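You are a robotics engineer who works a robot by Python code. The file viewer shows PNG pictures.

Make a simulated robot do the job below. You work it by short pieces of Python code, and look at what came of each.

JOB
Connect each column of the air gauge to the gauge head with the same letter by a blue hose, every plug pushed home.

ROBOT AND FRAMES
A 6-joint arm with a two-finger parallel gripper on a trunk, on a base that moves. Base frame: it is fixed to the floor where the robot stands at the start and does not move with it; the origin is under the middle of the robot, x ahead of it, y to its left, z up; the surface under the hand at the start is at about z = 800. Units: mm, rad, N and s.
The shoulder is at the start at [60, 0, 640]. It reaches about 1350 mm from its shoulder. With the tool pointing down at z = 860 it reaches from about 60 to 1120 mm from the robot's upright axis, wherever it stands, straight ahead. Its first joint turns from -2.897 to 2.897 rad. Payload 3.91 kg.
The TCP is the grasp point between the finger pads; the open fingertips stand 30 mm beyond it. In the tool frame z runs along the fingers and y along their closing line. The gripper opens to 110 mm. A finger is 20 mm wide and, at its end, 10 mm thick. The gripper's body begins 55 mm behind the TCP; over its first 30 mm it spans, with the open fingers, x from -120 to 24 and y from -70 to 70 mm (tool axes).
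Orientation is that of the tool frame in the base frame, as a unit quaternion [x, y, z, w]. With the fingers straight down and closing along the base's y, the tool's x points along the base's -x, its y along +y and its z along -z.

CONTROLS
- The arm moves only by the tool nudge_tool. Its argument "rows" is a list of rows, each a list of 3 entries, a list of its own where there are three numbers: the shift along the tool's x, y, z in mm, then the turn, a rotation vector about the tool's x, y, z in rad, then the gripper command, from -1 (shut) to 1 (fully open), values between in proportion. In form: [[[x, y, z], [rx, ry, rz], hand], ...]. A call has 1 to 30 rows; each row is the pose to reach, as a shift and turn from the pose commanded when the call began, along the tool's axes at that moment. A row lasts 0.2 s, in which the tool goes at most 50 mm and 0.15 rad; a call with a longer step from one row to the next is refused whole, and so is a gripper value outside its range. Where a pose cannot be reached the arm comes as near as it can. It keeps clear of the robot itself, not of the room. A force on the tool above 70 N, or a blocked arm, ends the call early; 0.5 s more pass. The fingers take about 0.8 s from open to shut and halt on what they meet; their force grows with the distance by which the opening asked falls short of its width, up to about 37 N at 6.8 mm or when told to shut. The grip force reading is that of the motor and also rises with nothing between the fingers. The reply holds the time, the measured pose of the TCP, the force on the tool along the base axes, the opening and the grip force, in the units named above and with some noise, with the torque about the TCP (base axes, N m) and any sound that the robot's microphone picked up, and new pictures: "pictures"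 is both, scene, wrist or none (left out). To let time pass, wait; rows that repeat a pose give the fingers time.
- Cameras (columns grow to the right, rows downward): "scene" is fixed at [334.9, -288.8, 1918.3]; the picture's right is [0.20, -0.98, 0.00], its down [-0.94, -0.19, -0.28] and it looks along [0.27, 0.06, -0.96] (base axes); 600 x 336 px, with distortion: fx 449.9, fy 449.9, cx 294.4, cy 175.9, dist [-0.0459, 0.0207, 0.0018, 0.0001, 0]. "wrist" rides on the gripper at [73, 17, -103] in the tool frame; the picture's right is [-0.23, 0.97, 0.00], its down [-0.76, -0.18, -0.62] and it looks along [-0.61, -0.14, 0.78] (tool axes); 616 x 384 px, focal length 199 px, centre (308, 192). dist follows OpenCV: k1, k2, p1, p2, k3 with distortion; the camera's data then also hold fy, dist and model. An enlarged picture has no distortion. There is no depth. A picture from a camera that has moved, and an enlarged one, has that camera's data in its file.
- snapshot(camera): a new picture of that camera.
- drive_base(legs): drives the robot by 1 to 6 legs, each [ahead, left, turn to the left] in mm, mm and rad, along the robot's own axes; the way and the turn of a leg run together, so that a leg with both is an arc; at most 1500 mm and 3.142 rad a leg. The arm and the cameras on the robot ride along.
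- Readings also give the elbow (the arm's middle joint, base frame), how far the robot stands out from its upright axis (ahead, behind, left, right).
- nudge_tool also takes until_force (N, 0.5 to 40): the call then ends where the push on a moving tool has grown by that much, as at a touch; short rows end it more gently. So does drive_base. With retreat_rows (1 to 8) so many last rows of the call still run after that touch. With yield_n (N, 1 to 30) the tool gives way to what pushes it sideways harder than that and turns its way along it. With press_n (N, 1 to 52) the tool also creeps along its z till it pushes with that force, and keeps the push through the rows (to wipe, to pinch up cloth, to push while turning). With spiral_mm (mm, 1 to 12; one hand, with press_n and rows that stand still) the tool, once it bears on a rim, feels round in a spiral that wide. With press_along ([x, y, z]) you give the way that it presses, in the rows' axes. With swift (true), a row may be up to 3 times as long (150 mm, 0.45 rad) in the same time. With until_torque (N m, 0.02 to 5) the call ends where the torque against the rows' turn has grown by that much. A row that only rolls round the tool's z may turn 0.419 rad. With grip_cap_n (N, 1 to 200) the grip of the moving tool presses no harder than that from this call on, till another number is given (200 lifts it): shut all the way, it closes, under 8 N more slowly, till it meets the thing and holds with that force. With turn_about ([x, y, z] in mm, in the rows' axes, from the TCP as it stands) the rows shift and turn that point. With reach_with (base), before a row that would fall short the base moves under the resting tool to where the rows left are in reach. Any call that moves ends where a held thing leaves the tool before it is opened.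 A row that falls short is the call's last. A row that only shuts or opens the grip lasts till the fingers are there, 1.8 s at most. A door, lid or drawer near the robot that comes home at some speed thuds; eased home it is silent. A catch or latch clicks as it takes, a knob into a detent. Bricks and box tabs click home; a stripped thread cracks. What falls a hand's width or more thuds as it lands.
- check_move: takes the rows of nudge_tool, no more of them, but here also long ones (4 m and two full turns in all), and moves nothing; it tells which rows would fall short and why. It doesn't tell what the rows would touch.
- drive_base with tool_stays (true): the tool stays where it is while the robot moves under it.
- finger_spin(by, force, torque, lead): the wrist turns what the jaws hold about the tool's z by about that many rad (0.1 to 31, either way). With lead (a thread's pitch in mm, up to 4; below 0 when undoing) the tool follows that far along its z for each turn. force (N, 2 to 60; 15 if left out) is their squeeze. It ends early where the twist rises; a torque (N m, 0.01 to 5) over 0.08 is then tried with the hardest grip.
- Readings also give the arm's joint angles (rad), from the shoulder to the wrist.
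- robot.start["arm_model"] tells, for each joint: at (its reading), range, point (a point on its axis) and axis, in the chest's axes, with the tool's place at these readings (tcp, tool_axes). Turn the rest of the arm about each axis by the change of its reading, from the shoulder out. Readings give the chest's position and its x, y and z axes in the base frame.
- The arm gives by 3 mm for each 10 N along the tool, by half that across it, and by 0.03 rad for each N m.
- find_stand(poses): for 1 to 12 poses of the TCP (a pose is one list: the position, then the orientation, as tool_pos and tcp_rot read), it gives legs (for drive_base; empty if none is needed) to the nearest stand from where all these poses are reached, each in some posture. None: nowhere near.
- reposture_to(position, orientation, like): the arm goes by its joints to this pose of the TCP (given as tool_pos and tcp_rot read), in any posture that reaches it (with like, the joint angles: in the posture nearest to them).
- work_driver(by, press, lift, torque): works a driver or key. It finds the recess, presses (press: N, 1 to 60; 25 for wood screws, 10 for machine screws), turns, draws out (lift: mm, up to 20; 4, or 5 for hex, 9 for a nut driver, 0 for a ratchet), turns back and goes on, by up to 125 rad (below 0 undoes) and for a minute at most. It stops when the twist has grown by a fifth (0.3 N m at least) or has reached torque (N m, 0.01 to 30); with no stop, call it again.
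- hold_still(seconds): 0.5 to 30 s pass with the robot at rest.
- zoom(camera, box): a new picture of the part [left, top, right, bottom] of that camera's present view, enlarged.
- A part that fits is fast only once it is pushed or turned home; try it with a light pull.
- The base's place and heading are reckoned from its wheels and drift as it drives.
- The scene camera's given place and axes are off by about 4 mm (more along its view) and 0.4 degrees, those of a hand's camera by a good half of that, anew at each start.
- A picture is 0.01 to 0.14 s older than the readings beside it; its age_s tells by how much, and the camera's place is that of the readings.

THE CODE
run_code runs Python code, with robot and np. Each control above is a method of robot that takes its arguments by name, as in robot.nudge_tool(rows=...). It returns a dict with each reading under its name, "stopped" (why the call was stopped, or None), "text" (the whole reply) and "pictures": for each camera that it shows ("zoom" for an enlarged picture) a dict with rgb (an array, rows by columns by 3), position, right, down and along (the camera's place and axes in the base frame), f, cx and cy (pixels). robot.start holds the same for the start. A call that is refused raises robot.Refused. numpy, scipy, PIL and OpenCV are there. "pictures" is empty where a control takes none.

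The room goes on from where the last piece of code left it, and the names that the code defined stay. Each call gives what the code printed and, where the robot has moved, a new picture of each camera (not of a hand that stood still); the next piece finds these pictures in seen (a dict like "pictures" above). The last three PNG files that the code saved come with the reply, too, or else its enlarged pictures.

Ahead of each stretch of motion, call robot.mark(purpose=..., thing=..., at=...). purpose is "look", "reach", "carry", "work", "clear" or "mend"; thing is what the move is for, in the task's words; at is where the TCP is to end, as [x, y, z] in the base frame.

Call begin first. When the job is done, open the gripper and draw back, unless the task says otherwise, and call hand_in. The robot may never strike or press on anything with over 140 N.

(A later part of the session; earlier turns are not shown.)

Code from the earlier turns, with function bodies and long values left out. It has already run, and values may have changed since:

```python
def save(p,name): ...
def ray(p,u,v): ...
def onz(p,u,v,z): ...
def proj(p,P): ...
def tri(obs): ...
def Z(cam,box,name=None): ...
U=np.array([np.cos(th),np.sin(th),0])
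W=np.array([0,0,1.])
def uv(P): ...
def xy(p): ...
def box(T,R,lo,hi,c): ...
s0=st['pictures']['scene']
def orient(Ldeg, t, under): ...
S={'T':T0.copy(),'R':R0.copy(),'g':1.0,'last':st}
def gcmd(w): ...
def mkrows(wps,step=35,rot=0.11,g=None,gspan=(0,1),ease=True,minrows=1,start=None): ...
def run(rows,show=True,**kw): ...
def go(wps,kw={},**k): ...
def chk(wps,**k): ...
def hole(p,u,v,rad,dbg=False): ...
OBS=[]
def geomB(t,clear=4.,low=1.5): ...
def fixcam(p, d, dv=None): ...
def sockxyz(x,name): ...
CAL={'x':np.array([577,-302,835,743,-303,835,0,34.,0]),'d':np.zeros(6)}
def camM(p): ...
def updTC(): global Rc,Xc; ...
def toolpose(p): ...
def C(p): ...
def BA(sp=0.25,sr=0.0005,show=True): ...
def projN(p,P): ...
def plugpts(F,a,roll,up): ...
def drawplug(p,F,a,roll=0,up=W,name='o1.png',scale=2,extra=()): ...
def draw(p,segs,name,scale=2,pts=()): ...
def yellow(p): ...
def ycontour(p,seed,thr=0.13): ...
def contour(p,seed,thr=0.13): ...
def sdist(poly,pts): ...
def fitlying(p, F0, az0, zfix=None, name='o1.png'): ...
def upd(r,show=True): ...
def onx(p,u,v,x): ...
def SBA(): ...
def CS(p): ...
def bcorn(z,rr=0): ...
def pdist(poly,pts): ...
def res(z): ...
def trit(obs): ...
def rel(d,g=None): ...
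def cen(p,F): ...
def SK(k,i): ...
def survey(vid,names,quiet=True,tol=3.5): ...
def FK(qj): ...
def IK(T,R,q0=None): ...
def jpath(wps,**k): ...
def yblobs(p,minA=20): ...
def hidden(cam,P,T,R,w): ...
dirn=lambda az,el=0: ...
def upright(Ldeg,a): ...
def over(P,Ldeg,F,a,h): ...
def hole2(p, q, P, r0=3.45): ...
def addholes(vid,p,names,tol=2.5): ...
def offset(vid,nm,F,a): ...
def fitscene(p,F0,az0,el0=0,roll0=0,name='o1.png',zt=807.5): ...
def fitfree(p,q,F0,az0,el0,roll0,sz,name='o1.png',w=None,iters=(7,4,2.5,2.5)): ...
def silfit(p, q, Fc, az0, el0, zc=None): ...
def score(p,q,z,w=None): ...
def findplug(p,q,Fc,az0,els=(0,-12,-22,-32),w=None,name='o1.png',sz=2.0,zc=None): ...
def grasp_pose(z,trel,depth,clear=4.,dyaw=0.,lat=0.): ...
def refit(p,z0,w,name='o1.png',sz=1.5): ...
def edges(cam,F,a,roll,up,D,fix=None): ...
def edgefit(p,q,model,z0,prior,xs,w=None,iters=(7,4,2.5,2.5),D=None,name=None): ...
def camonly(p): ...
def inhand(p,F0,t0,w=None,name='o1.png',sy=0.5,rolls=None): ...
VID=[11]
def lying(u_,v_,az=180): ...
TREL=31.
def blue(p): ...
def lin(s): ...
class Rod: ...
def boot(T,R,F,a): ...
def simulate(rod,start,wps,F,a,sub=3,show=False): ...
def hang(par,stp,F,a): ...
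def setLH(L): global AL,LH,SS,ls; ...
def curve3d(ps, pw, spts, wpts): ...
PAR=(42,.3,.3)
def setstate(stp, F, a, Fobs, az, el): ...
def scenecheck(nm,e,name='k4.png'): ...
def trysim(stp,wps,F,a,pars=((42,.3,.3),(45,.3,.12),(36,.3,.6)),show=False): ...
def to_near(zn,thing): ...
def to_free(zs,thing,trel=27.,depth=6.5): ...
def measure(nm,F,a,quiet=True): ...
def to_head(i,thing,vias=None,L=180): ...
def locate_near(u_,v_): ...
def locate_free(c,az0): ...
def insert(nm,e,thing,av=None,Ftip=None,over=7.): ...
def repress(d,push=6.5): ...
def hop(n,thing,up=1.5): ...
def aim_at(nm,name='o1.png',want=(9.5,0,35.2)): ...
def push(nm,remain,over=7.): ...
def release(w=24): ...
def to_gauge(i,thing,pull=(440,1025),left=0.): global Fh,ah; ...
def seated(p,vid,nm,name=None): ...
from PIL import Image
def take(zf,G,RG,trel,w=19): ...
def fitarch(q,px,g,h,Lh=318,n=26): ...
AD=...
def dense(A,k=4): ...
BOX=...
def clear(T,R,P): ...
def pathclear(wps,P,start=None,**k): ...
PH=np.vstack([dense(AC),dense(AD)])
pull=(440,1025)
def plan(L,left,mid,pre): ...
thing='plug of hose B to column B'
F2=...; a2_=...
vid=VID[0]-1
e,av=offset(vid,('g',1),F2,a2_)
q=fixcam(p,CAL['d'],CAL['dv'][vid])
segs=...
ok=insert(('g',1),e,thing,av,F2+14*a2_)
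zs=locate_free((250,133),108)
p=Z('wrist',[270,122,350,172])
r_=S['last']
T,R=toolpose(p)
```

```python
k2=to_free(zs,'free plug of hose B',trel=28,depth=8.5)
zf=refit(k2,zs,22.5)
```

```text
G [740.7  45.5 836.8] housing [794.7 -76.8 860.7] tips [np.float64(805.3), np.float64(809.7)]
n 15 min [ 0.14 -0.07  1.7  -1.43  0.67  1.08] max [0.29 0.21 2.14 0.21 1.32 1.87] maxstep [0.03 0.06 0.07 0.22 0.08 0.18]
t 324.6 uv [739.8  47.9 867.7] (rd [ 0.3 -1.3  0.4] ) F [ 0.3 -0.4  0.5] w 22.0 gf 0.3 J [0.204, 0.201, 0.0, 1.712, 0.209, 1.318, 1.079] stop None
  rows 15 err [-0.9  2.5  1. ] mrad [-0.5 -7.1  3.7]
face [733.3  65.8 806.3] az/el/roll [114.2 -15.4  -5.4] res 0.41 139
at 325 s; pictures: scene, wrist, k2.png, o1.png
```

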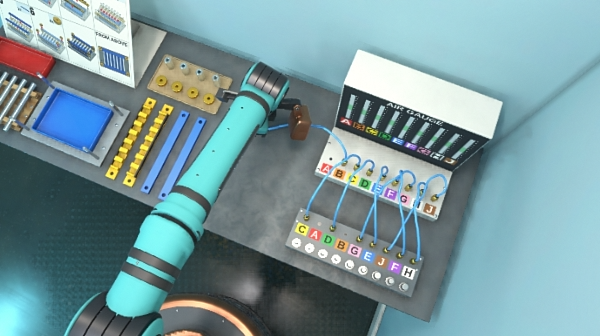

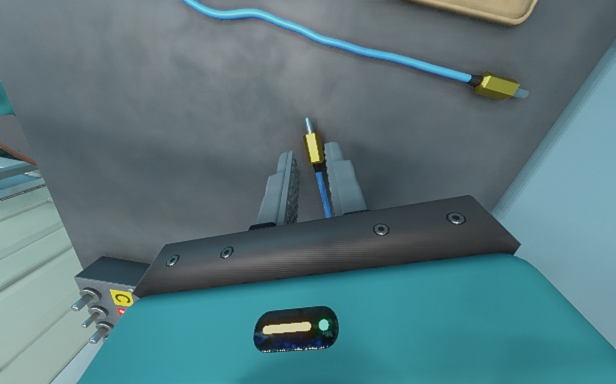

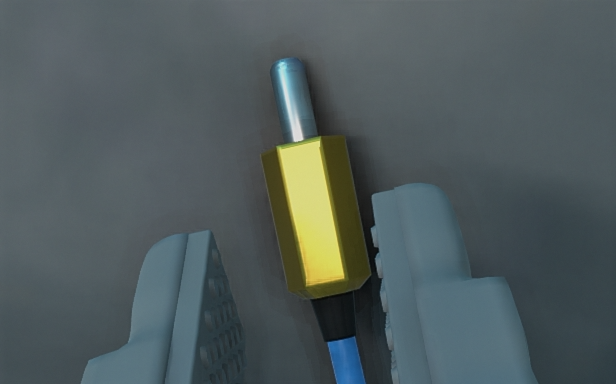

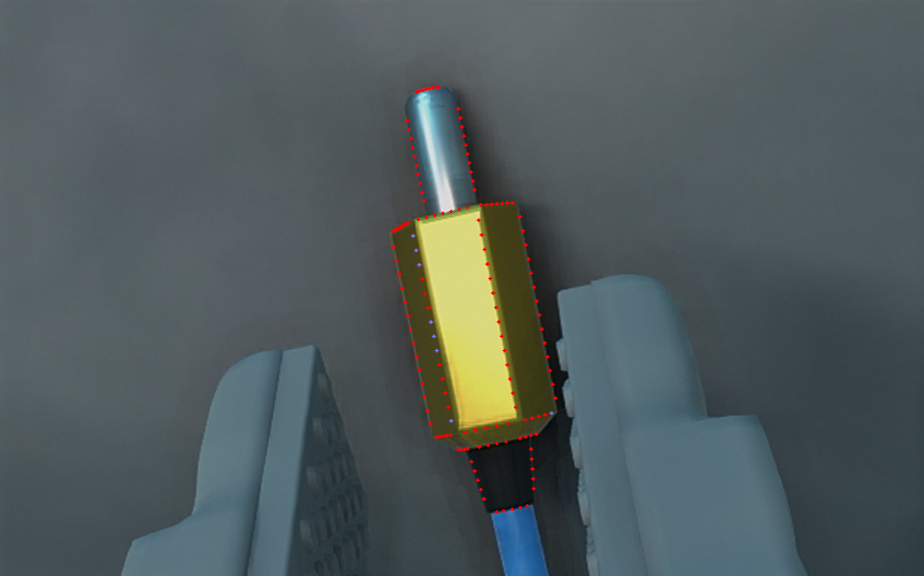

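```python
G,RG,Ft=grasp_pose(zf,28,8.5,clear=3.7,dyaw=-6)
print(uv(G),uv(G-S['T']),'tips',[uv(G+RG@[x,0,30])[2].round(1) for x in(-10,10)])
res_=take(zf,G,RG,28,w=None)
if res_ is not None:
    Fh,ah,zh=res_; T,R=S['T'].copy(),S['R'].copy(); Th,Rh=over(SK('h',3),180,Fh,ah,10.5)
    BOX['finger']=([-10,-19,-55],[10,19,30]); BOX['plug']=([5,-7,24],[28,7,41])
    PL=np.vstack([SK('h',i)+np.outer(np.arange(0,34,3),W) for i in (0,2,4)]); PH2=np.vstack([PH,PL])
    for vias in ([(xy([636,-45,930]),orient(151,20,True)),(xy([552,-150,960]),orient(178,46,True)),(xy([547,-232,958]),orient(180,59,True)),(Th+xy([-2,2,42]),Rh)],
                 [(xy([630,-45,930]),orient(151,20,True)),(xy([544,-150,955]),orient(178,46,True)),(xy([542,-236,950]),orient(180,59,True)),(Th+xy([-3,1,36]),Rh)]):
        wp=[(T+xy([-4,-4,36]),R)]+vias+[(Th,Rh)]; jpath(wp,step=25,rot=0.12); print(pathclear(wp,PH2))
```

```text
[740.7  47.7 835.3] [  0.9  -0.2 -32.4] tips [np.float64(803.8), np.float64(808.2)]
t 326.4 uv [740.8  45.5 835.7] (rd [ 1.8 -0.4 -0.4] ) F [ 0.2 -0.8 -0.6] w 22.0 gf 0.1 J [0.208, 0.215, 0.0, 1.756, 0.218, 1.251, 1.164] stop None
face [733.   63.9 807.6] az/el/roll [114.4 -11.6  -4.9] res 0.24 135
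 before closing: F [13.3 -1.5 31.8] mid y -0.1 trel 24.4 clear 3.9 depth 8.0
t 326.9 uv [740.6  45.5 835.6] (rd [ 1.7 -0.3 -0.5] ) F [1.2 0.3 0.8] w 13.5 gf 36.8 J [0.208, 0.215, 0.0, 1.758, 0.22, 1.251, 1.164] stop None
F [13.67  0.04 31.42] pitch/yaw/roll [23.39  0.32 -3.39] clear 3.9 depth 8.1 tip [26.52  0.12 36.98] spread [0. 0. 0.] res 0.15 106
n 26 min [ 0.21 -0.34  1.71 -0.18  0.58 -2.02] max [0.94 0.22 2.34 1.64 1.33 1.17] maxstep [0.08 0.05 0.05 0.19 0.09 0.25]
{'finger': (13, [552.0, -271.0, 885.0]), 'plug': (11, [548.0, -243.0, 955.0])}
n 26 min [ 0.21 -0.36  1.71 -0.18  0.58 -2.02] max [0.94 0.22 2.34 1.64 1.33 1.17] maxstep [0.08 0.05 0.05 0.19 0.09 0.26]
{'finger': (13, [552.0, -271.0, 885.0]), 'plug': (11, [544.0, -247.0, 946.0])}
at 327 s; pictures: scene, wrist, o2.png, o1.png
```

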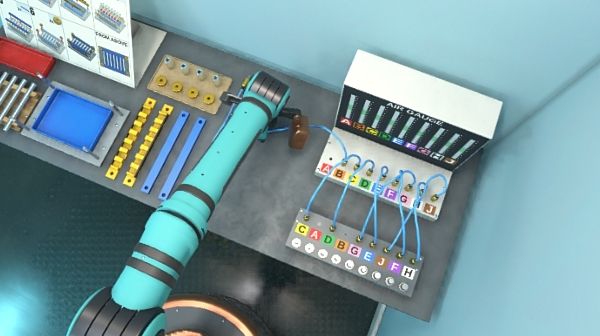

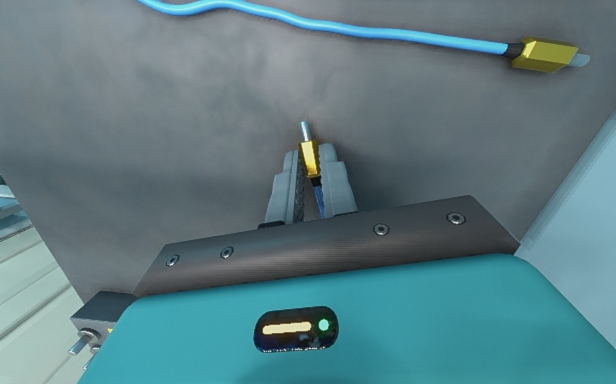

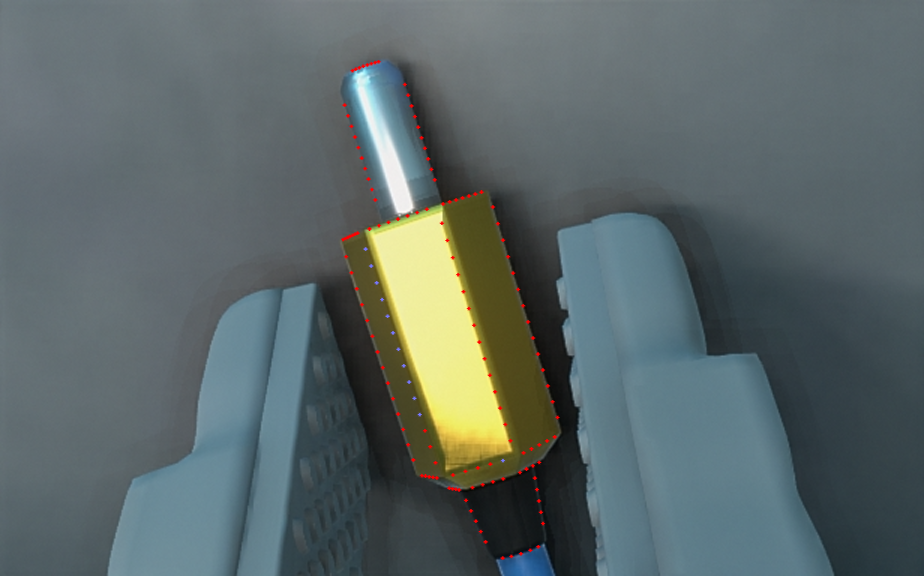

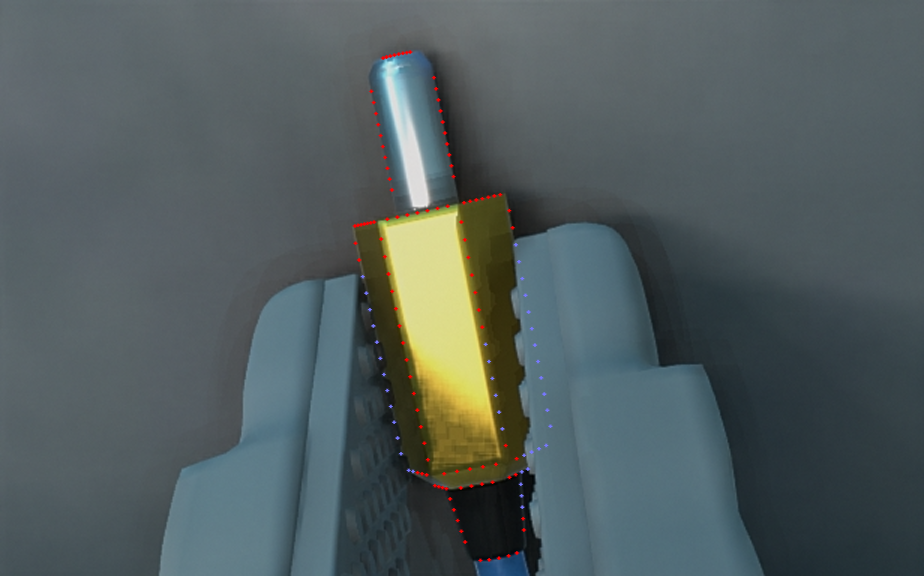

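```python
thing='free plug of hose B to head B'
to_head(3,thing,vias=[(xy([636,-45,930]),orient(151,20,True)),(xy([550,-150,960]),orient(178,47,True)),(xy([545,-234,958]),orient(180,61,True)),(Th+xy([-2,2,42]),Rh)])
print(S['last']['stopped'],S['last']['grip_width'])
if not S['last']['stopped']:
    F2,a2_,e,av=measure(('h',3),Fh,ah); scenecheck(('h',3),e)
```

```text
n 26 min [ 0.21 -0.35  1.71 -0.18  0.56 -2.02] max [0.94 0.22 2.34 1.64 1.33 1.17] maxstep [0.08 0.05 0.05 0.21 0.09 0.26]
t 332.7 uv [ 551.1 -268.8  882.8] (rd [-1.5 -0.2 -0.6] ) F [0.4 0.3 0. ] w 13.4 gf 36.8 J [0.944, -0.195, 0.0, 2.358, 1.656, 0.675, -2.028] stop None
  rows 26 err [-1.2  2.3 -1.9] mrad [ 2.6 -6.8 -5.8]
[]
None 13.4
dv [-0.27 -0.84 -0.04] [('h', 1), ('h', 3)]
F [13.64 -0.1  31.64] pitch/yaw/roll [23.51  0.2  -2.25] clear 4.0 depth 7.9 tip [26.48 -0.05 37.23] spread [0. 0. 0.] res 0.28 110
 tip moved in hand [-0.  -0.2  0.2]
 old:tip-socket uv [-1.21  1.33  8.73] in L,y [1.22 1.3 ] axis [  0.39   0.14 -57.3 ]
 new:tip-socket uv [-0.97  1.17  8.68] in L,y [0.98 1.14] axis [  0.51   0.02 -57.3 ]
at 333 s; pictures: scene, wrist, o1.png, k4.png
```

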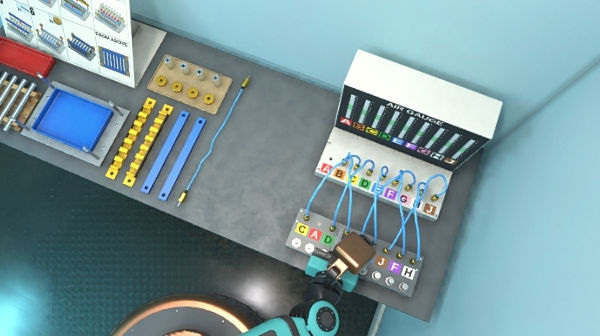

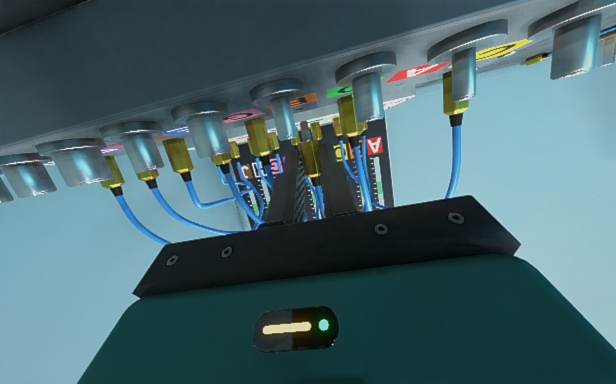

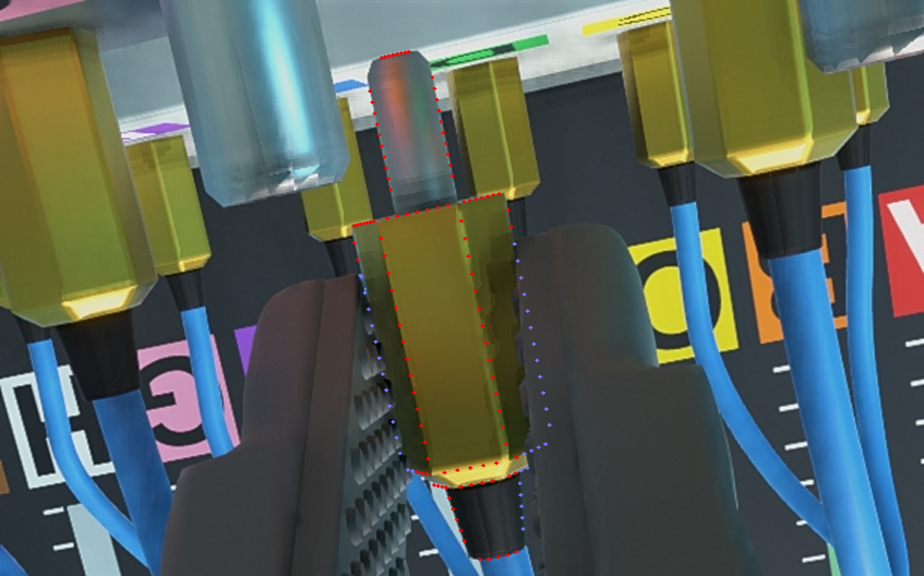

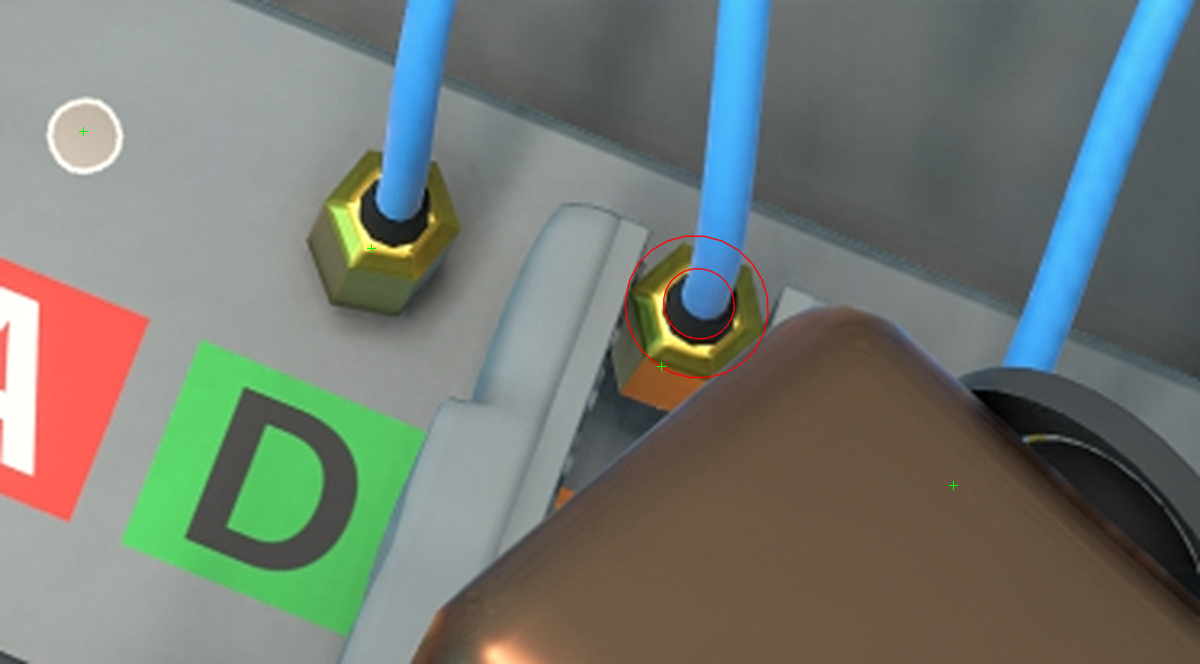

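```python
vid=VID[0]-1; q=C(S['w'])
for nm,nme in ((('h',0),'c1.png'),(('h',2),'c2.png')):
    c=proj(q,sockxyz(CAL['x'],nm)+W*12); h=32
    p=Z('wrist',[c[0]-1.6*h,c[1]-h,c[0]+1.6*h,c[1]+h]); seated(p,vid,nm,name=nme)
ok=insert(('h',3),e-0.3*U,thing,av,F2+14*a2_); print(ok)
zn=locate_near(492,140)
```

```text
('h', 0) face above plate -0.21 (score 0.49) | next 1.72 (0.40)
('h', 2) face above plate -0.22 (score 0.65) | next 1.67 (0.39)
t 334.1 uv [ 553.2 -270.9  871. ] (rd [-3.5  0.3 -1.6] ) F [-2.5  1.4  3.5] w 13.4 gf 37.0 J [0.944, -0.178, 0.0, 2.368, 1.693, 0.679, -2.075] stop None
 entered by 3.2
t 335.3 uv [ 551.2 -270.6  859. ] (rd [-1.7  0.   0.2] ) F [ 3.9 -1.5 22.5] w 13.4 gf 37.2 J [0.946, -0.166, 0.0, 2.388, 1.756, 0.693, -2.147] stop None
 left -1.2 snap True ['heard: snap']
t 336.1 uv [ 552.1 -271.3  860.6] (rd [-1.2  0.7 -0.8] ) F [-0.3  0.1 -5.3] w 13.4 gf 37.1 J [0.941, -0.169, 0.0, 2.381, 1.714, 0.675, -2.103] stop None
 pull 5.3 N, rose 1.7 []
True
  cand 0.553 0.30 [496.6 142.9 807.4] [177.3  -0.8  -0.1]
  cand 0.553 0.30 [496.6 142.9 807.4] [177.3  -0.8 -60.1]
  cand 0.456 0.23 [496.6 142.9 807.4] [177.   -1.5  22.1]
face [496.6 142.9 807.3] az/el/roll [177.3  -0.6  -0.1] res 0.29 143
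at 336 s; pictures: scene, wrist, c1.png, c2.png, k5.png
```

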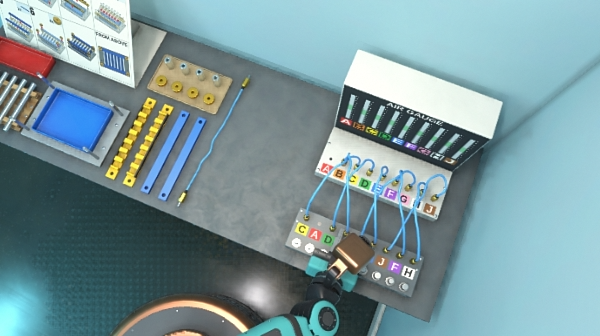

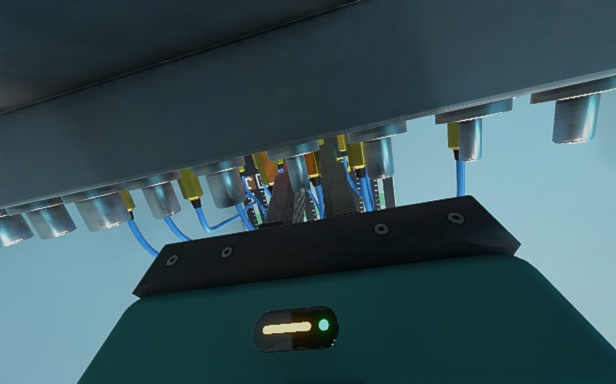

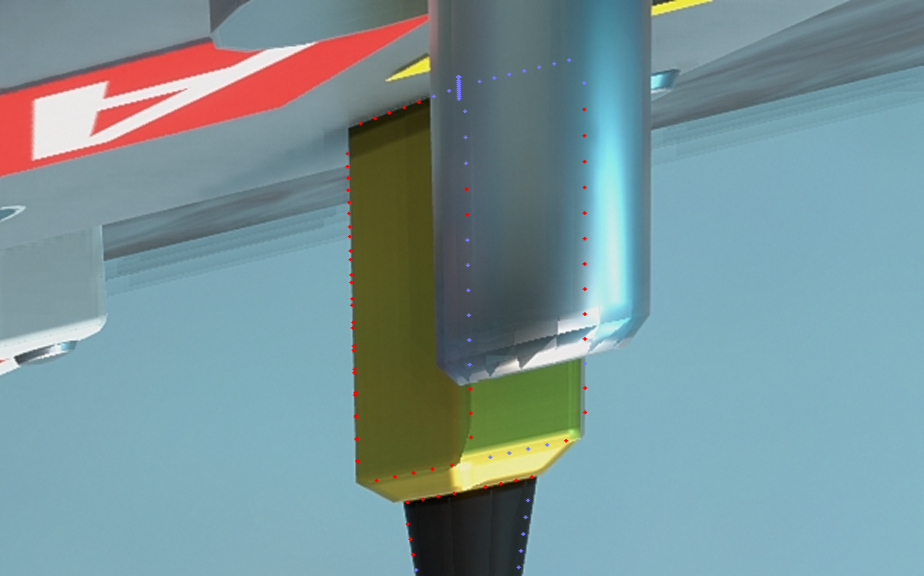

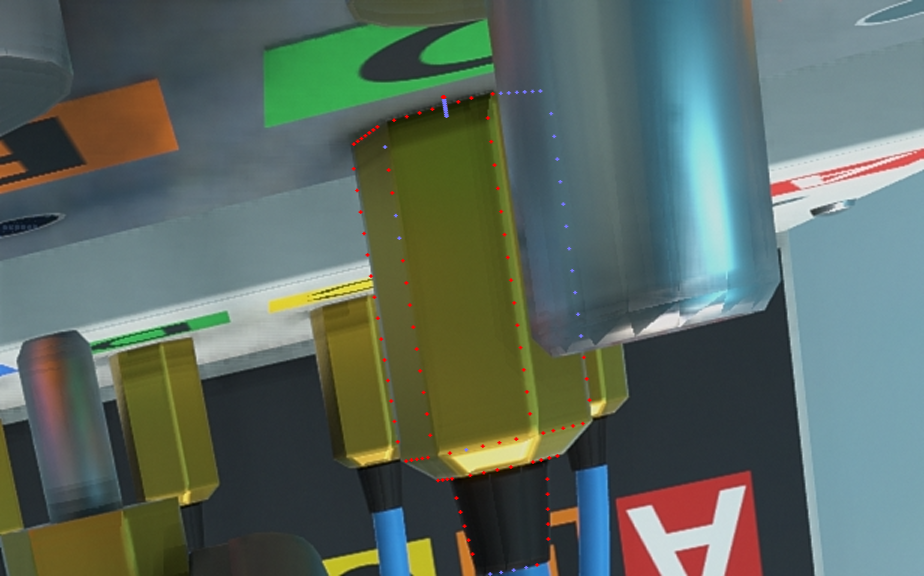

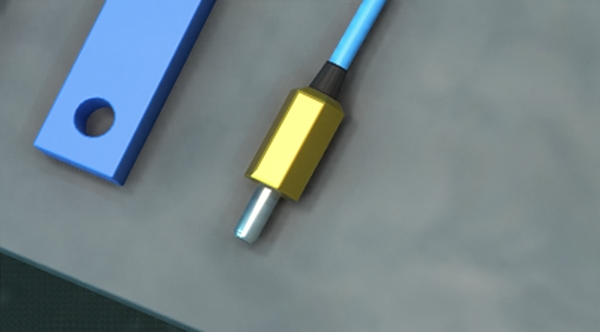

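```python
c=proj(CS(s0),xy([504,140,807.5])); p=Z('scene',[c[0]-22,c[1]-16,c[0]+23,c[1]+16]); q=CS(p)
print('bar edge',uv(onz(q,124,185,801)),uv(onz(q,216,0,801)),'top',uv(onz(q,112,178,809)))
p=Z('scene',[150,65,270,215],'k4.png'); q=CS(p); segs=[]
G,RG,Ft=grasp_pose(np.r_[zn[:4],0,0],TREL,4.8,clear=3.5)
for a,b in (([-125,-45,-53],[-125,25,-53]),([-10,26,30],[-10,-26,30]),([10,26,30],[10,-26,30])): segs.append((G+RG@a,G+RG@b,(255,0,0)))
draw(q,segs,'k4.png',scale=2)
T,R=S['T'].copy(),S['R'].copy(); v0=uv(T)[1]; v1=uv(G)[1]
wp=[(T-R[:,2]*32+W*8,R),(xy([500,v0+.45*(v1-v0),935]),orient(180,22,True)),(G+xy([-2,-10,52]),orient(0,24,False)),(G+W*24,RG)]
o=jpath(wp,step=32,rot=0.13); BOX.pop('plug',None); BOX['finger']=([-10,-24,-55],[10,24,30]); print(pathclear(wp,np.vstack([PH,PL])))
```

```text
bar edge [484.2 178.7 801. ] [535. 179. 801.] top [483.9 179.3 809. ]
n 20 min [-0.02 -0.38  1.97 -0.01  0.59 -2.08] max [0.99 0.05 2.38 1.69 1.65 0.24] maxstep [0.1  0.05 0.04 0.31 0.13 0.34]
{'finger': (7, [542.0, -272.0, 867.0])}
at 336 s; pictures: k4.png
```

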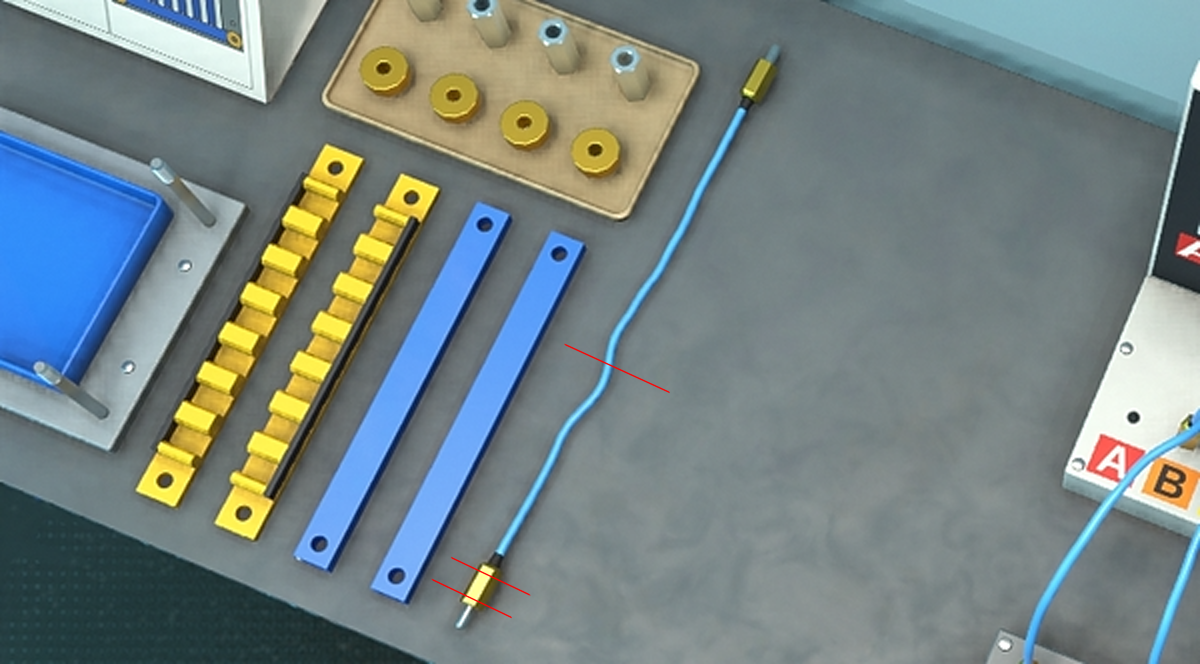

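```python
zf=to_near(zn,'near plug of the hose for A')
pa=Z('scene',[290,140,400,240],'k4.png'); qa=CS(pa)
```

```text
t 342.1 uv [520.1 141.  856.3] (rd [ 2.  -0.5 -0.6] ) F [-0.2 -0.9  0.1] w 22.4 gf 0.1 J [-0.023, 0.033, 0.0, 1.988, 0.133, 1.642, 0.236] stop None
  rows 20 err [-4.  -0.6 -1.4] mrad [-1.8 -1.9  2.6]
face [496.3 142.7 804.6] az/el/roll [177.6   0.5  -3.9] res 0.54 130
at 342 s; pictures: scene, wrist, k2.png, k4.png
```

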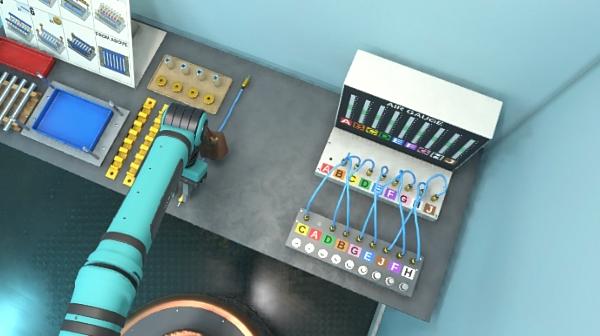

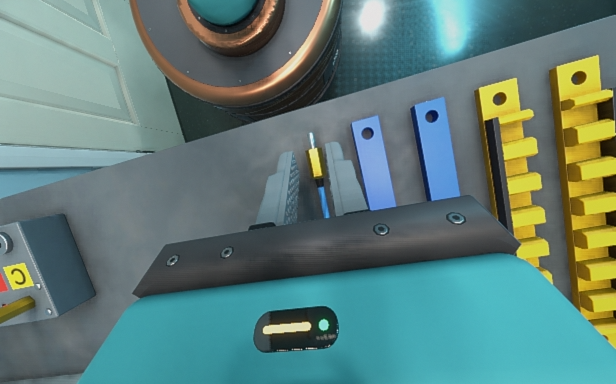

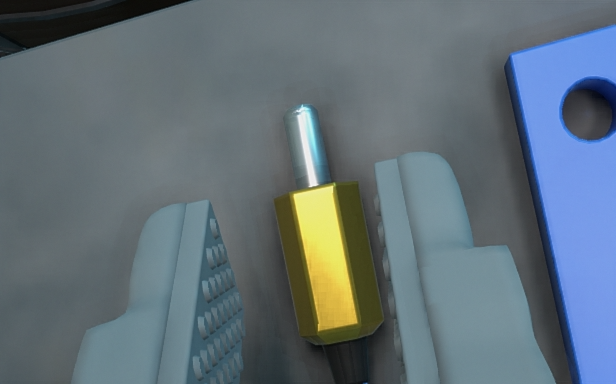

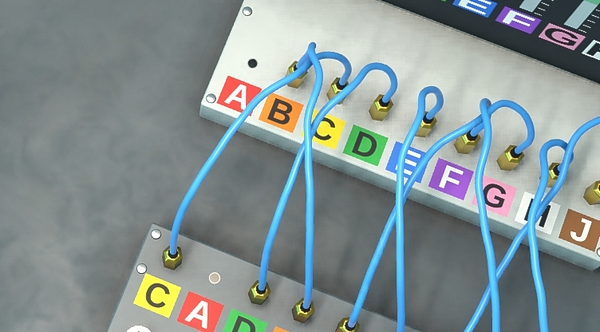

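```python
p=Z('wrist',[252,112,372,187]); z0=np.r_[zn[:4],0,0]; z0[2]=806.0
zf=refit(p,z0,22.2,name=None,sz=0.4)
G,RG,Ft=grasp_pose(np.r_[zf[:4],0,0],TREL,4.8,clear=3.7); print(uv(G),uv(G-S['T']),'tips',[uv(G+RG@[x,0,30])[2].round(1) for x in(-10,10)],'housing',uv(G+RG@[-125,0,-53]))
res_=take(zf,G,RG,TREL,w=None)
```

```text
face [496.3 142.7 805.6] az/el/roll [177.8  -1.3  -4. ] res 0.74 129
[524.  141.6 831.6] [  3.9   0.6 -24.6] tips [np.float64(800.8), np.float64(811.1)] housing [658.3 136.4 812.7]
t 343.6 uv [527.2 140.3 833.3] (rd [-0.1  1.1 -1.2] ) F [-0.2 -0.   0.1] w 22.4 gf 0.0 J [-0.021, 0.056, 0.0, 2.009, 0.131, 1.599, 0.229] stop None
face [498.  142.5 807.2] az/el/roll [177.6  -1.6  -3.1] res 0.36 133
 before closing: F [11.8  0.9 37.3] mid y 1.0 trel 32.4 clear 5.5 depth 5.5
t 344.4 uv [524.2 141.2 833.3] (rd [ 0.9  0.1 -0.9] ) F [ 0.6 -0.5  1. ] w 13.4 gf 37.3 J [-0.021, 0.054, 0.0, 2.012, 0.131, 1.599, 0.229] stop None
F [11.1  -0.36 38.5 ] pitch/yaw/roll [30.69 -0.06 -3.8 ] clear 5.3 depth 3.5 tip [23.14 -0.38 45.64] spread [0.32 0.04 0.56] res 0.38 100
at 344 s; pictures: scene, wrist, o2.png, o1.png
```

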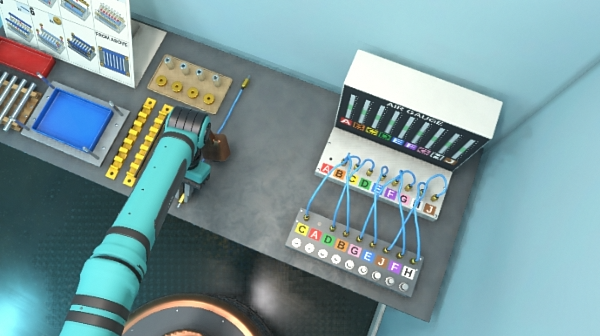

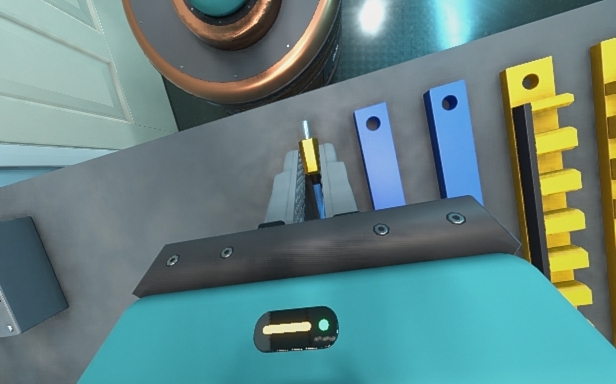

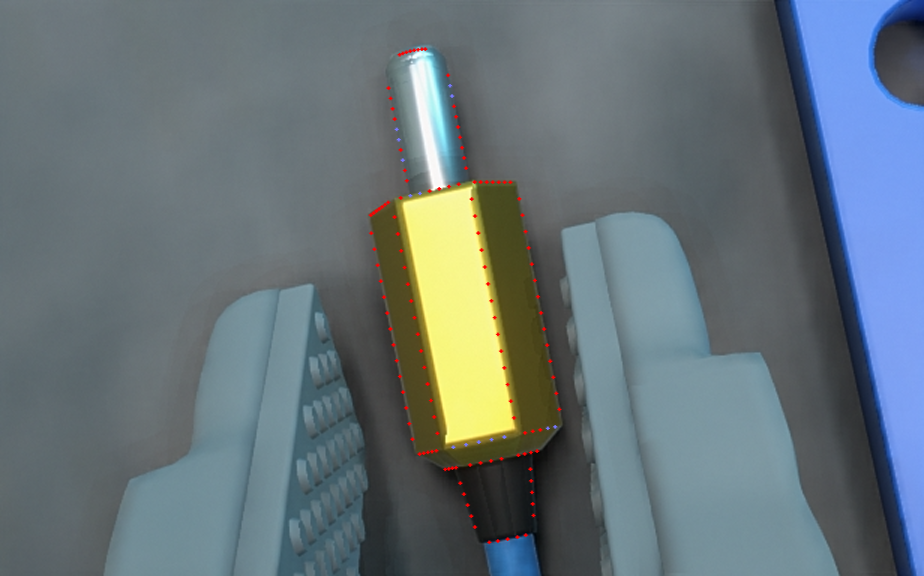

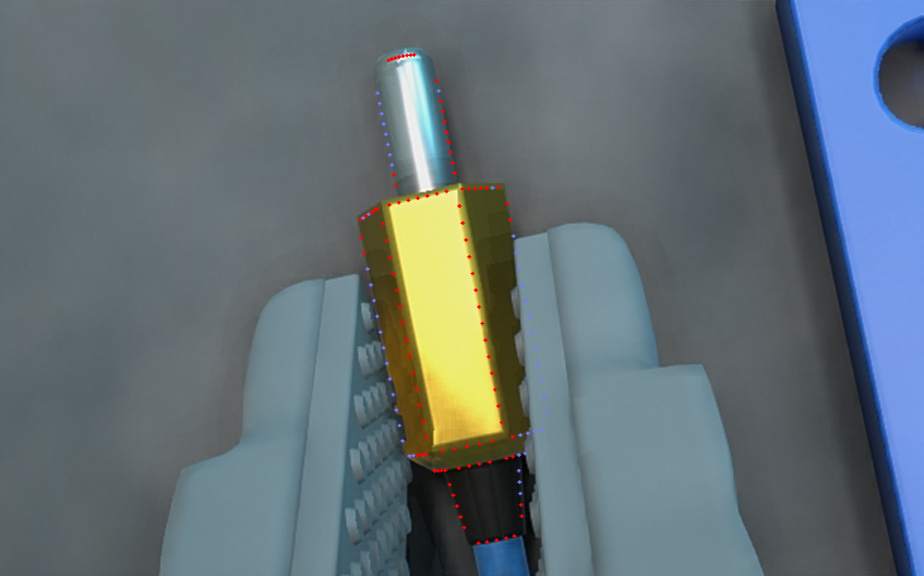

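```python
p=Z('wrist',[252,114,372,189])
for F0,t0 in (([12.3,0,36.8],31),([12.8,0,36.2],30),([11.8,0,37.3],31)):
    res_=inhand(p,np.array(F0),t0)
res_=inhand(p,np.array([12.3,0,36.8]),31)
```

```text
F [11.1  -0.36 38.49] pitch/yaw/roll [30.68 -0.07 -3.8 ] clear 5.3 depth 3.5 tip [23.14 -0.38 45.63] spread [0.27 0.04 0.48] res 0.42 100
F [11.11 -0.36 38.47] pitch/yaw/roll [30.68 -0.09 -3.84] clear 5.3 depth 3.5 tip [23.15 -0.39 45.62] spread [0.32 0.04 0.57] res 0.44 100
F [11.77 -0.24 37.38] pitch/yaw/roll [32.83 -0.36 -4.22] clear 5.5 depth 5.6 tip [23.53 -0.33 44.97] spread [0.   0.01 0.01] res 0.49 94
F [11.1  -0.36 38.49] pitch/yaw/roll [30.68 -0.07 -3.8 ] clear 5.3 depth 3.5 tip [23.14 -0.38 45.63] spread [0.27 0.04 0.48] res 0.42 100
at 344 s; pictures: o1.png
```

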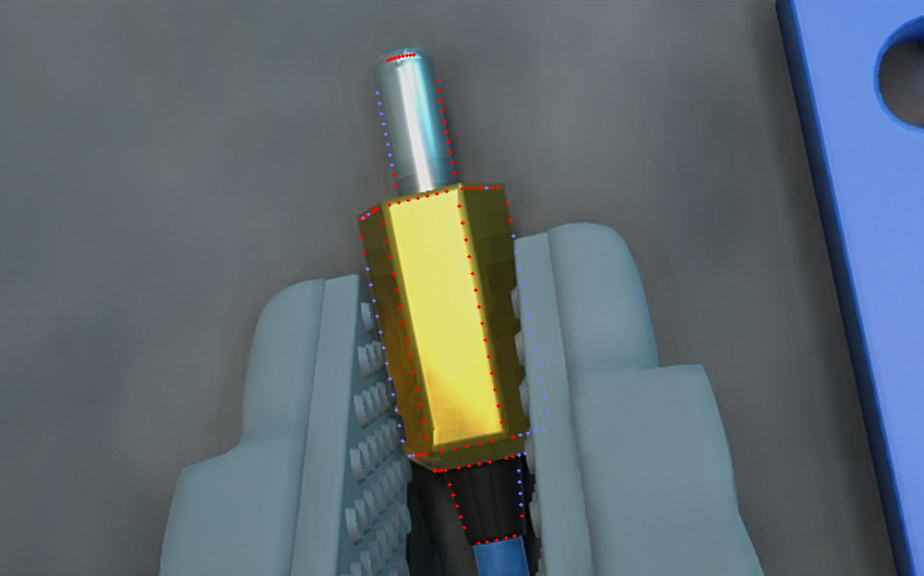

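```python
Fh=np.array([12.8,-0.1,36.3]); ah=np.array([np.cos(np.radians(30.8)),0,np.sin(np.radians(30.8))])
AC=fitarch(qa,[(343,82),(348,66),(340,56),(322,54),(303,62),(290,78),(272,88),(252,104),(230,135),(205,170),(186,202),(176,228),(173,248)],2,0)
AB=fitarch(qa,[(301,66),(306,55),(311,46),(314,55),(319,72),(315,95),(308,120),(307,160),(310,220),(309,270),(304,300)],1,3)
print(np.c_[np.array([uv(p) for p in AC[::2]]),np.array([uv(p) for p in AB[::2]])].round())
PH=np.vstack([dense(AC),dense(AB),dense(AD)]); BOX['finger']=([-10,-19,-55],[10,19,30])
T,R=S['T'].copy(),S['R'].copy(); v0=uv(T)[1]; vs=uv(SK('g',0))[1]
def plan(L,left,mid,pre,i=0):
    Th,Rh=over(SK('g',i),L,Fh,ah,9.5)
    wp1=[(T+xy([-3,-2,40]),R),(xy([(uv(T)[0]+pull[0])/2,v0-15,962]),orient(1,12,False)),(xy([pull[0],v0-48,pull[1]]),orient(187,10,True)),(xy([pull[0]+52,(v0-48+vs+100+left)/2-22,997]),orient(207,11,True)),(xy([590,vs+100+left,948]),orient(212,16,True))]
    wp2=[(xy([mid[0],vs+85+left,913]),orient(mid[1],mid[2],True)),(Th+xy(pre[:3]),orient(pre[3],pre[4],True)),(Th,Rh)]
    return wp1,wp2
for args in ((134,5,(655,178,34),(-22,34,10,141,47)),(132,15,(657,176,33),(-21,38,10,139,47))):
    wp1,wp2=plan(*args); print(args,pathclear(wp1+wp2,PH))
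    rod=Rod(*PAR).init(*boot(T,R,Fh,ah)); simulate(rod,(T,R),wp1+wp2,Fh,ah,sub=2,show=args[0]==132); print('  model',rod.plug().round(),len(mkrows(wp1+wp2,step=31,rot=0.135))); jpath(wp1+wp2,step=31,rot=0.135)
```

```text
[[ 741. -237.  869.  741. -203.  869.]
 [ 741. -236.  894.  740. -204.  894.]
 [ 739. -233.  918.  736. -207.  918.]
 [ 733. -226.  941.  727. -211.  940.]
 [ 723. -216.  960.  712. -217.  959.]
 [ 705. -206.  973.  692. -221.  972.]
 [ 684. -195.  979.  669. -225.  978.]
 [ 662. -185.  976.  646. -232.  978.]
 [ 641. -178.  967.  625. -242.  971.]
 [ 621. -173.  953.  607. -251.  957.]
 [ 604. -169.  935.  593. -258.  939.]
 [ 591. -167.  915.  583. -263.  917.]
 [ 581. -168.  893.  578. -267.  893.]
 [ 575. -169.  869.  576. -271.  869.]]
(134, 5, (655, 178, 34), (-22, 34, 10, 141, 47)) {'finger': (17, [724.0, -151.0, 888.0]), 'rail': (16, [724.0, -151.0, 888.0]), 'body': (18, [724.0, -151.0, 888.0]), 'housing': (19, [724.0, -151.0, 888.0])}
  model [710. 113. 807.  98. -18.] 32
n 32 min [-0.06 -0.42  1.95 -1.37  0.55 -0.84] max [0.42 0.05 2.1  0.27 1.69 1.76] maxstep [0.09 0.08 0.02 0.24 0.1  0.27]
(132, 15, (657, 176, 33), (-21, 38, 10, 139, 47)) {'finger': (18, [724.0, -150.0, 888.0]), 'rail': (19, [724.0, -150.0, 888.0]), 'body': (22, [724.0, -150.0, 888.0]), 'housing': (20, [724.0, -150.0, 888.0])}
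    [524. 138. 858.] [856. 127. 808.  -2.  -0.]
    [509. 133. 905.] [827. 127. 807.  -1.  -2.]
    [490. 124. 950.] [786. 127. 807.   0. -17.]
    [ 463.  105. 1000.] [719. 124. 809.   4. -27.]
    [ 466.   79. 1008.] [705. 122. 810.   9. -31.]
    [490.  34. 994.] [704. 121. 807.   9. -19.]
    [518.  -1. 977.] [704. 123. 807.  -1. -18.]
    [559. -25. 956.] [704. 124. 807.  -7. -18.]
    [602. -41. 937.] [704. 124. 807.  -8. -18.]
    [633. -50. 924.] [705. 123. 807.  -1. -19.]
    [659. -58. 914.] [705. 121. 808.  12. -23.]
    [680. -69. 906.] [724. 115. 807. 133.  -8.]
    [696. -86. 902.] [724. 115. 807. 132. -12.]
    [ 709. -106.  900.] [724. 115. 807. 127. -17.]
    [ 723. -130.  897.] [724. 115. 807. 120. -18.]
    [ 741. -169.  893.] [722. 114. 807.  96. -18.]
  model [722. 114. 807.  96. -18.] 32
n 32 min [-0.06 -0.42  1.95 -1.36  0.58 -0.83] max [0.4  0.05 2.09 0.25 1.69 1.77] maxstep [0.09 0.08 0.02 0.22 0.1  0.26]
at 344 s; pictures: none, as the robot has not moved
```

```python
wp1,wp2=plan(134,5,(655,178,34),(-22,34,10,141,47)); thing='plug of hose A to column A'
robot.mark(purpose='carry',thing=thing,at=wp2[-1][0].tolist())
r=go(wp1,step=29,rot=0.125,kw=dict(pictures='wrist'))
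if not r['stopped']: r=go(wp2,step=19,rot=0.125,kw=dict(pictures='both'))
print(S['last']['stopped'],S['last']['grip_width'])
if not S['last']['stopped']:
    F2,a2_,e,av=measure(('g',0),Fh,ah)
    vid=VID[0]-1; p=Z('wrist',[242,86,362,161]); q=fixcam(p,CAL['d'],CAL['dv'].get(vid)); segs=[]
    for i in range(3):
        g=[sockxyz(CAL['x'],('g',i))+3.1*dirn(t) for t in np.arange(25)*np.pi/12]; segs+=[(a,b,(255,0,0)) for a,b in zip(g[:-1],g[1:])]
    draw(q,segs,'k4.png',scale=2)
```

```text
t 346.5 uv [472.  121.6 978.1] (rd [ 0.7 -0.6  0.9] ) F [ 0.7  0.4 -0.7] w 0.1 gf 25.8 J [-0.054, -0.253, 0.0, 1.981, 0.021, 1.508, 0.209] stop stopped in row 9: the held thing left the tool; the commanded pose is now the measured one
  rows 18 err [-118.   185.3   30.1] mrad [-112.8  369.6 -514.9]
stopped in row 9: the held thing left the tool; the commanded pose is now the measured one 0.1
at 346 s; pictures: scene, wrist
```

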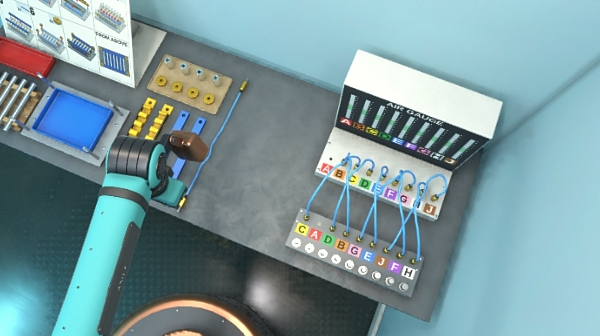

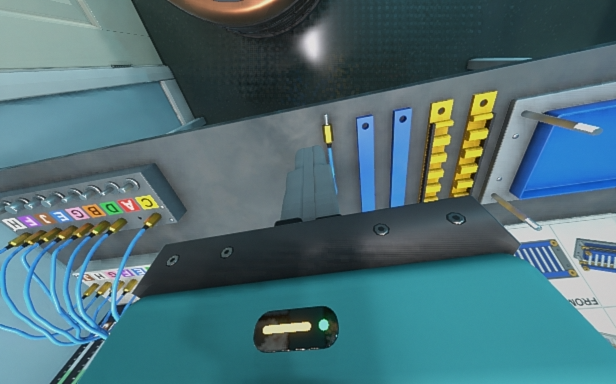

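```python
print(S['last']['text'])
p=Z('scene',[150,65,270,215],'k4.png')
zn=locate_near(488,140)
q=C(S['w']); c=proj(q,zn[:3]+12*U); p=Z('wrist',[c[0]-52,c[1]-32,c[0]+52,c[1]+32],'k2.png')
zw=refit(p,zn,0.1,name='o1.png',sz=1.0)
```

```text
t: 346.5
tool_pos: [487.1, 27.3, 979.0]
tcp_rot: [0.078, 0.996, 0.004, -0.05]
wrist_force: [0.8, 0.3, -0.7]
wrist_torque: [0.02, 0.04, 0.01]
grip_width: 0.1
grasp_force: 25.8
joint angles: [-0.054, -0.253, 0.0, 1.981, 0.021, 1.508, 0.209]
elbow: [-42.8, -4.6, 1225.9]
joints allow a turn about the tool's z of: [2.793, -3.142]
robot x, y, heading: [-0.7, -0.5, 0.002]
stands out: [621.0, 305.0, 305.0, 305.0]
chest position: [62.8, 0.1, 640.9]
chest axes: [[1.0, 0.0, -0.0033], [0.0, 1.0, -0.0001], [0.0033, 0.0001, 1.0]]
stopped in row 9: the held thing left the tool; the commanded pose is now the measured one
  cand 0.465 0.17 [484.9 137.4 807.4] [178.3  -1.3 -60.1]
  cand 0.465 0.18 [484.9 137.4 807.4] [178.3  -1.3  -0.2]
  cand 0.462 0.24 [485.  137.4 807.4] [177.6  -3.6  -0.1]
face [484.9 137.5 807.3] az/el/roll [178.3  -1.2 -60.3] res 0.16 108
face [483.5 139.5 803.5] az/el/roll [179.    2.2 -61.3] res 0.56 118
at 346 s; pictures: k5.png, k2.png, o1.png
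```

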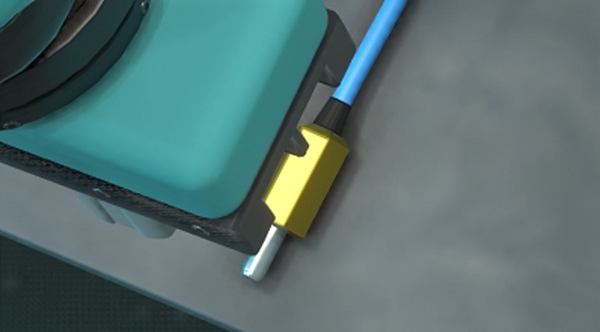

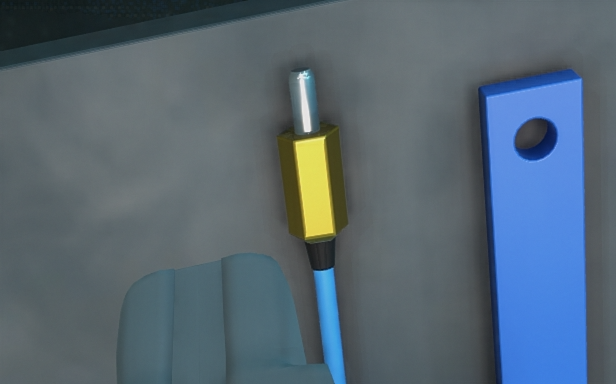

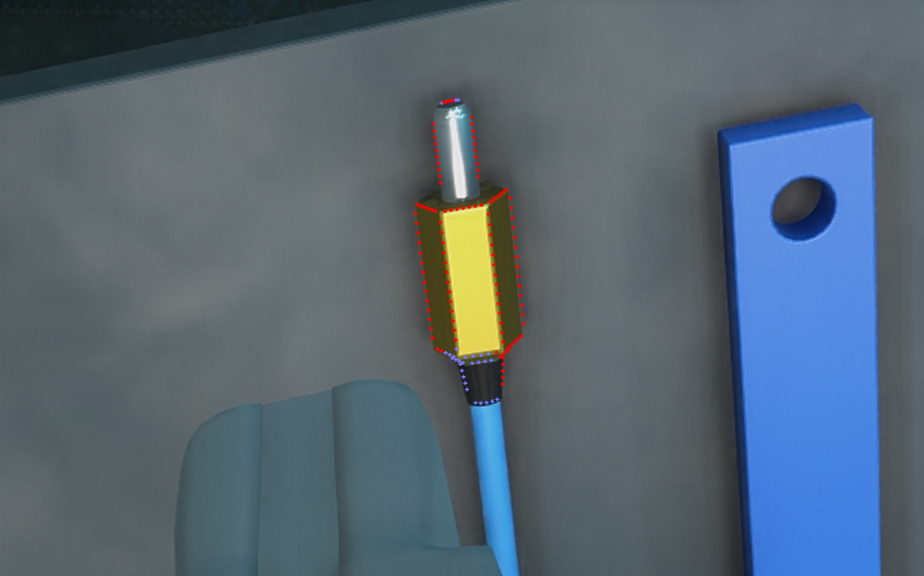

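```python
TR=29.
zn[4:]=0
G,RG,Ft=grasp_pose(zn,TR,5.8,clear=3.0)
robot.mark(purpose='mend',thing='near plug of the hose for A',at=G.tolist())
r=go([(G+W*20,RG)],step=28,rot=0.12,g=gcmd(22),gspan=(0,0.5),kw=dict(pictures='both'))
p=Z('wrist',[252,112,372,187],'k2.png'); z0=zn.copy(); z0[2]=806.3
zf=refit(p,z0,r['grip_width'],name='o1.png',sz=1.0)
```

```text
t 348.3 uv [508.8 136.  855.4] (rd [0.4 0.3 0.2] ) F [-0.9 -0.1  0.8] w 22.3 gf 0.0 J [-0.021, 0.003, 0.0, 2.018, 0.122, 1.611, 0.223] stop None
  rows 7 err [-2.4 -0.7  2.8] mrad [ 2.  -0.1 -5.1]
face [484.  137.8 805.7] az/el/roll [178.8  -1.6  -4. ] res 0.60 142
at 348 s; pictures: scene, wrist, k2.png, o1.png
```

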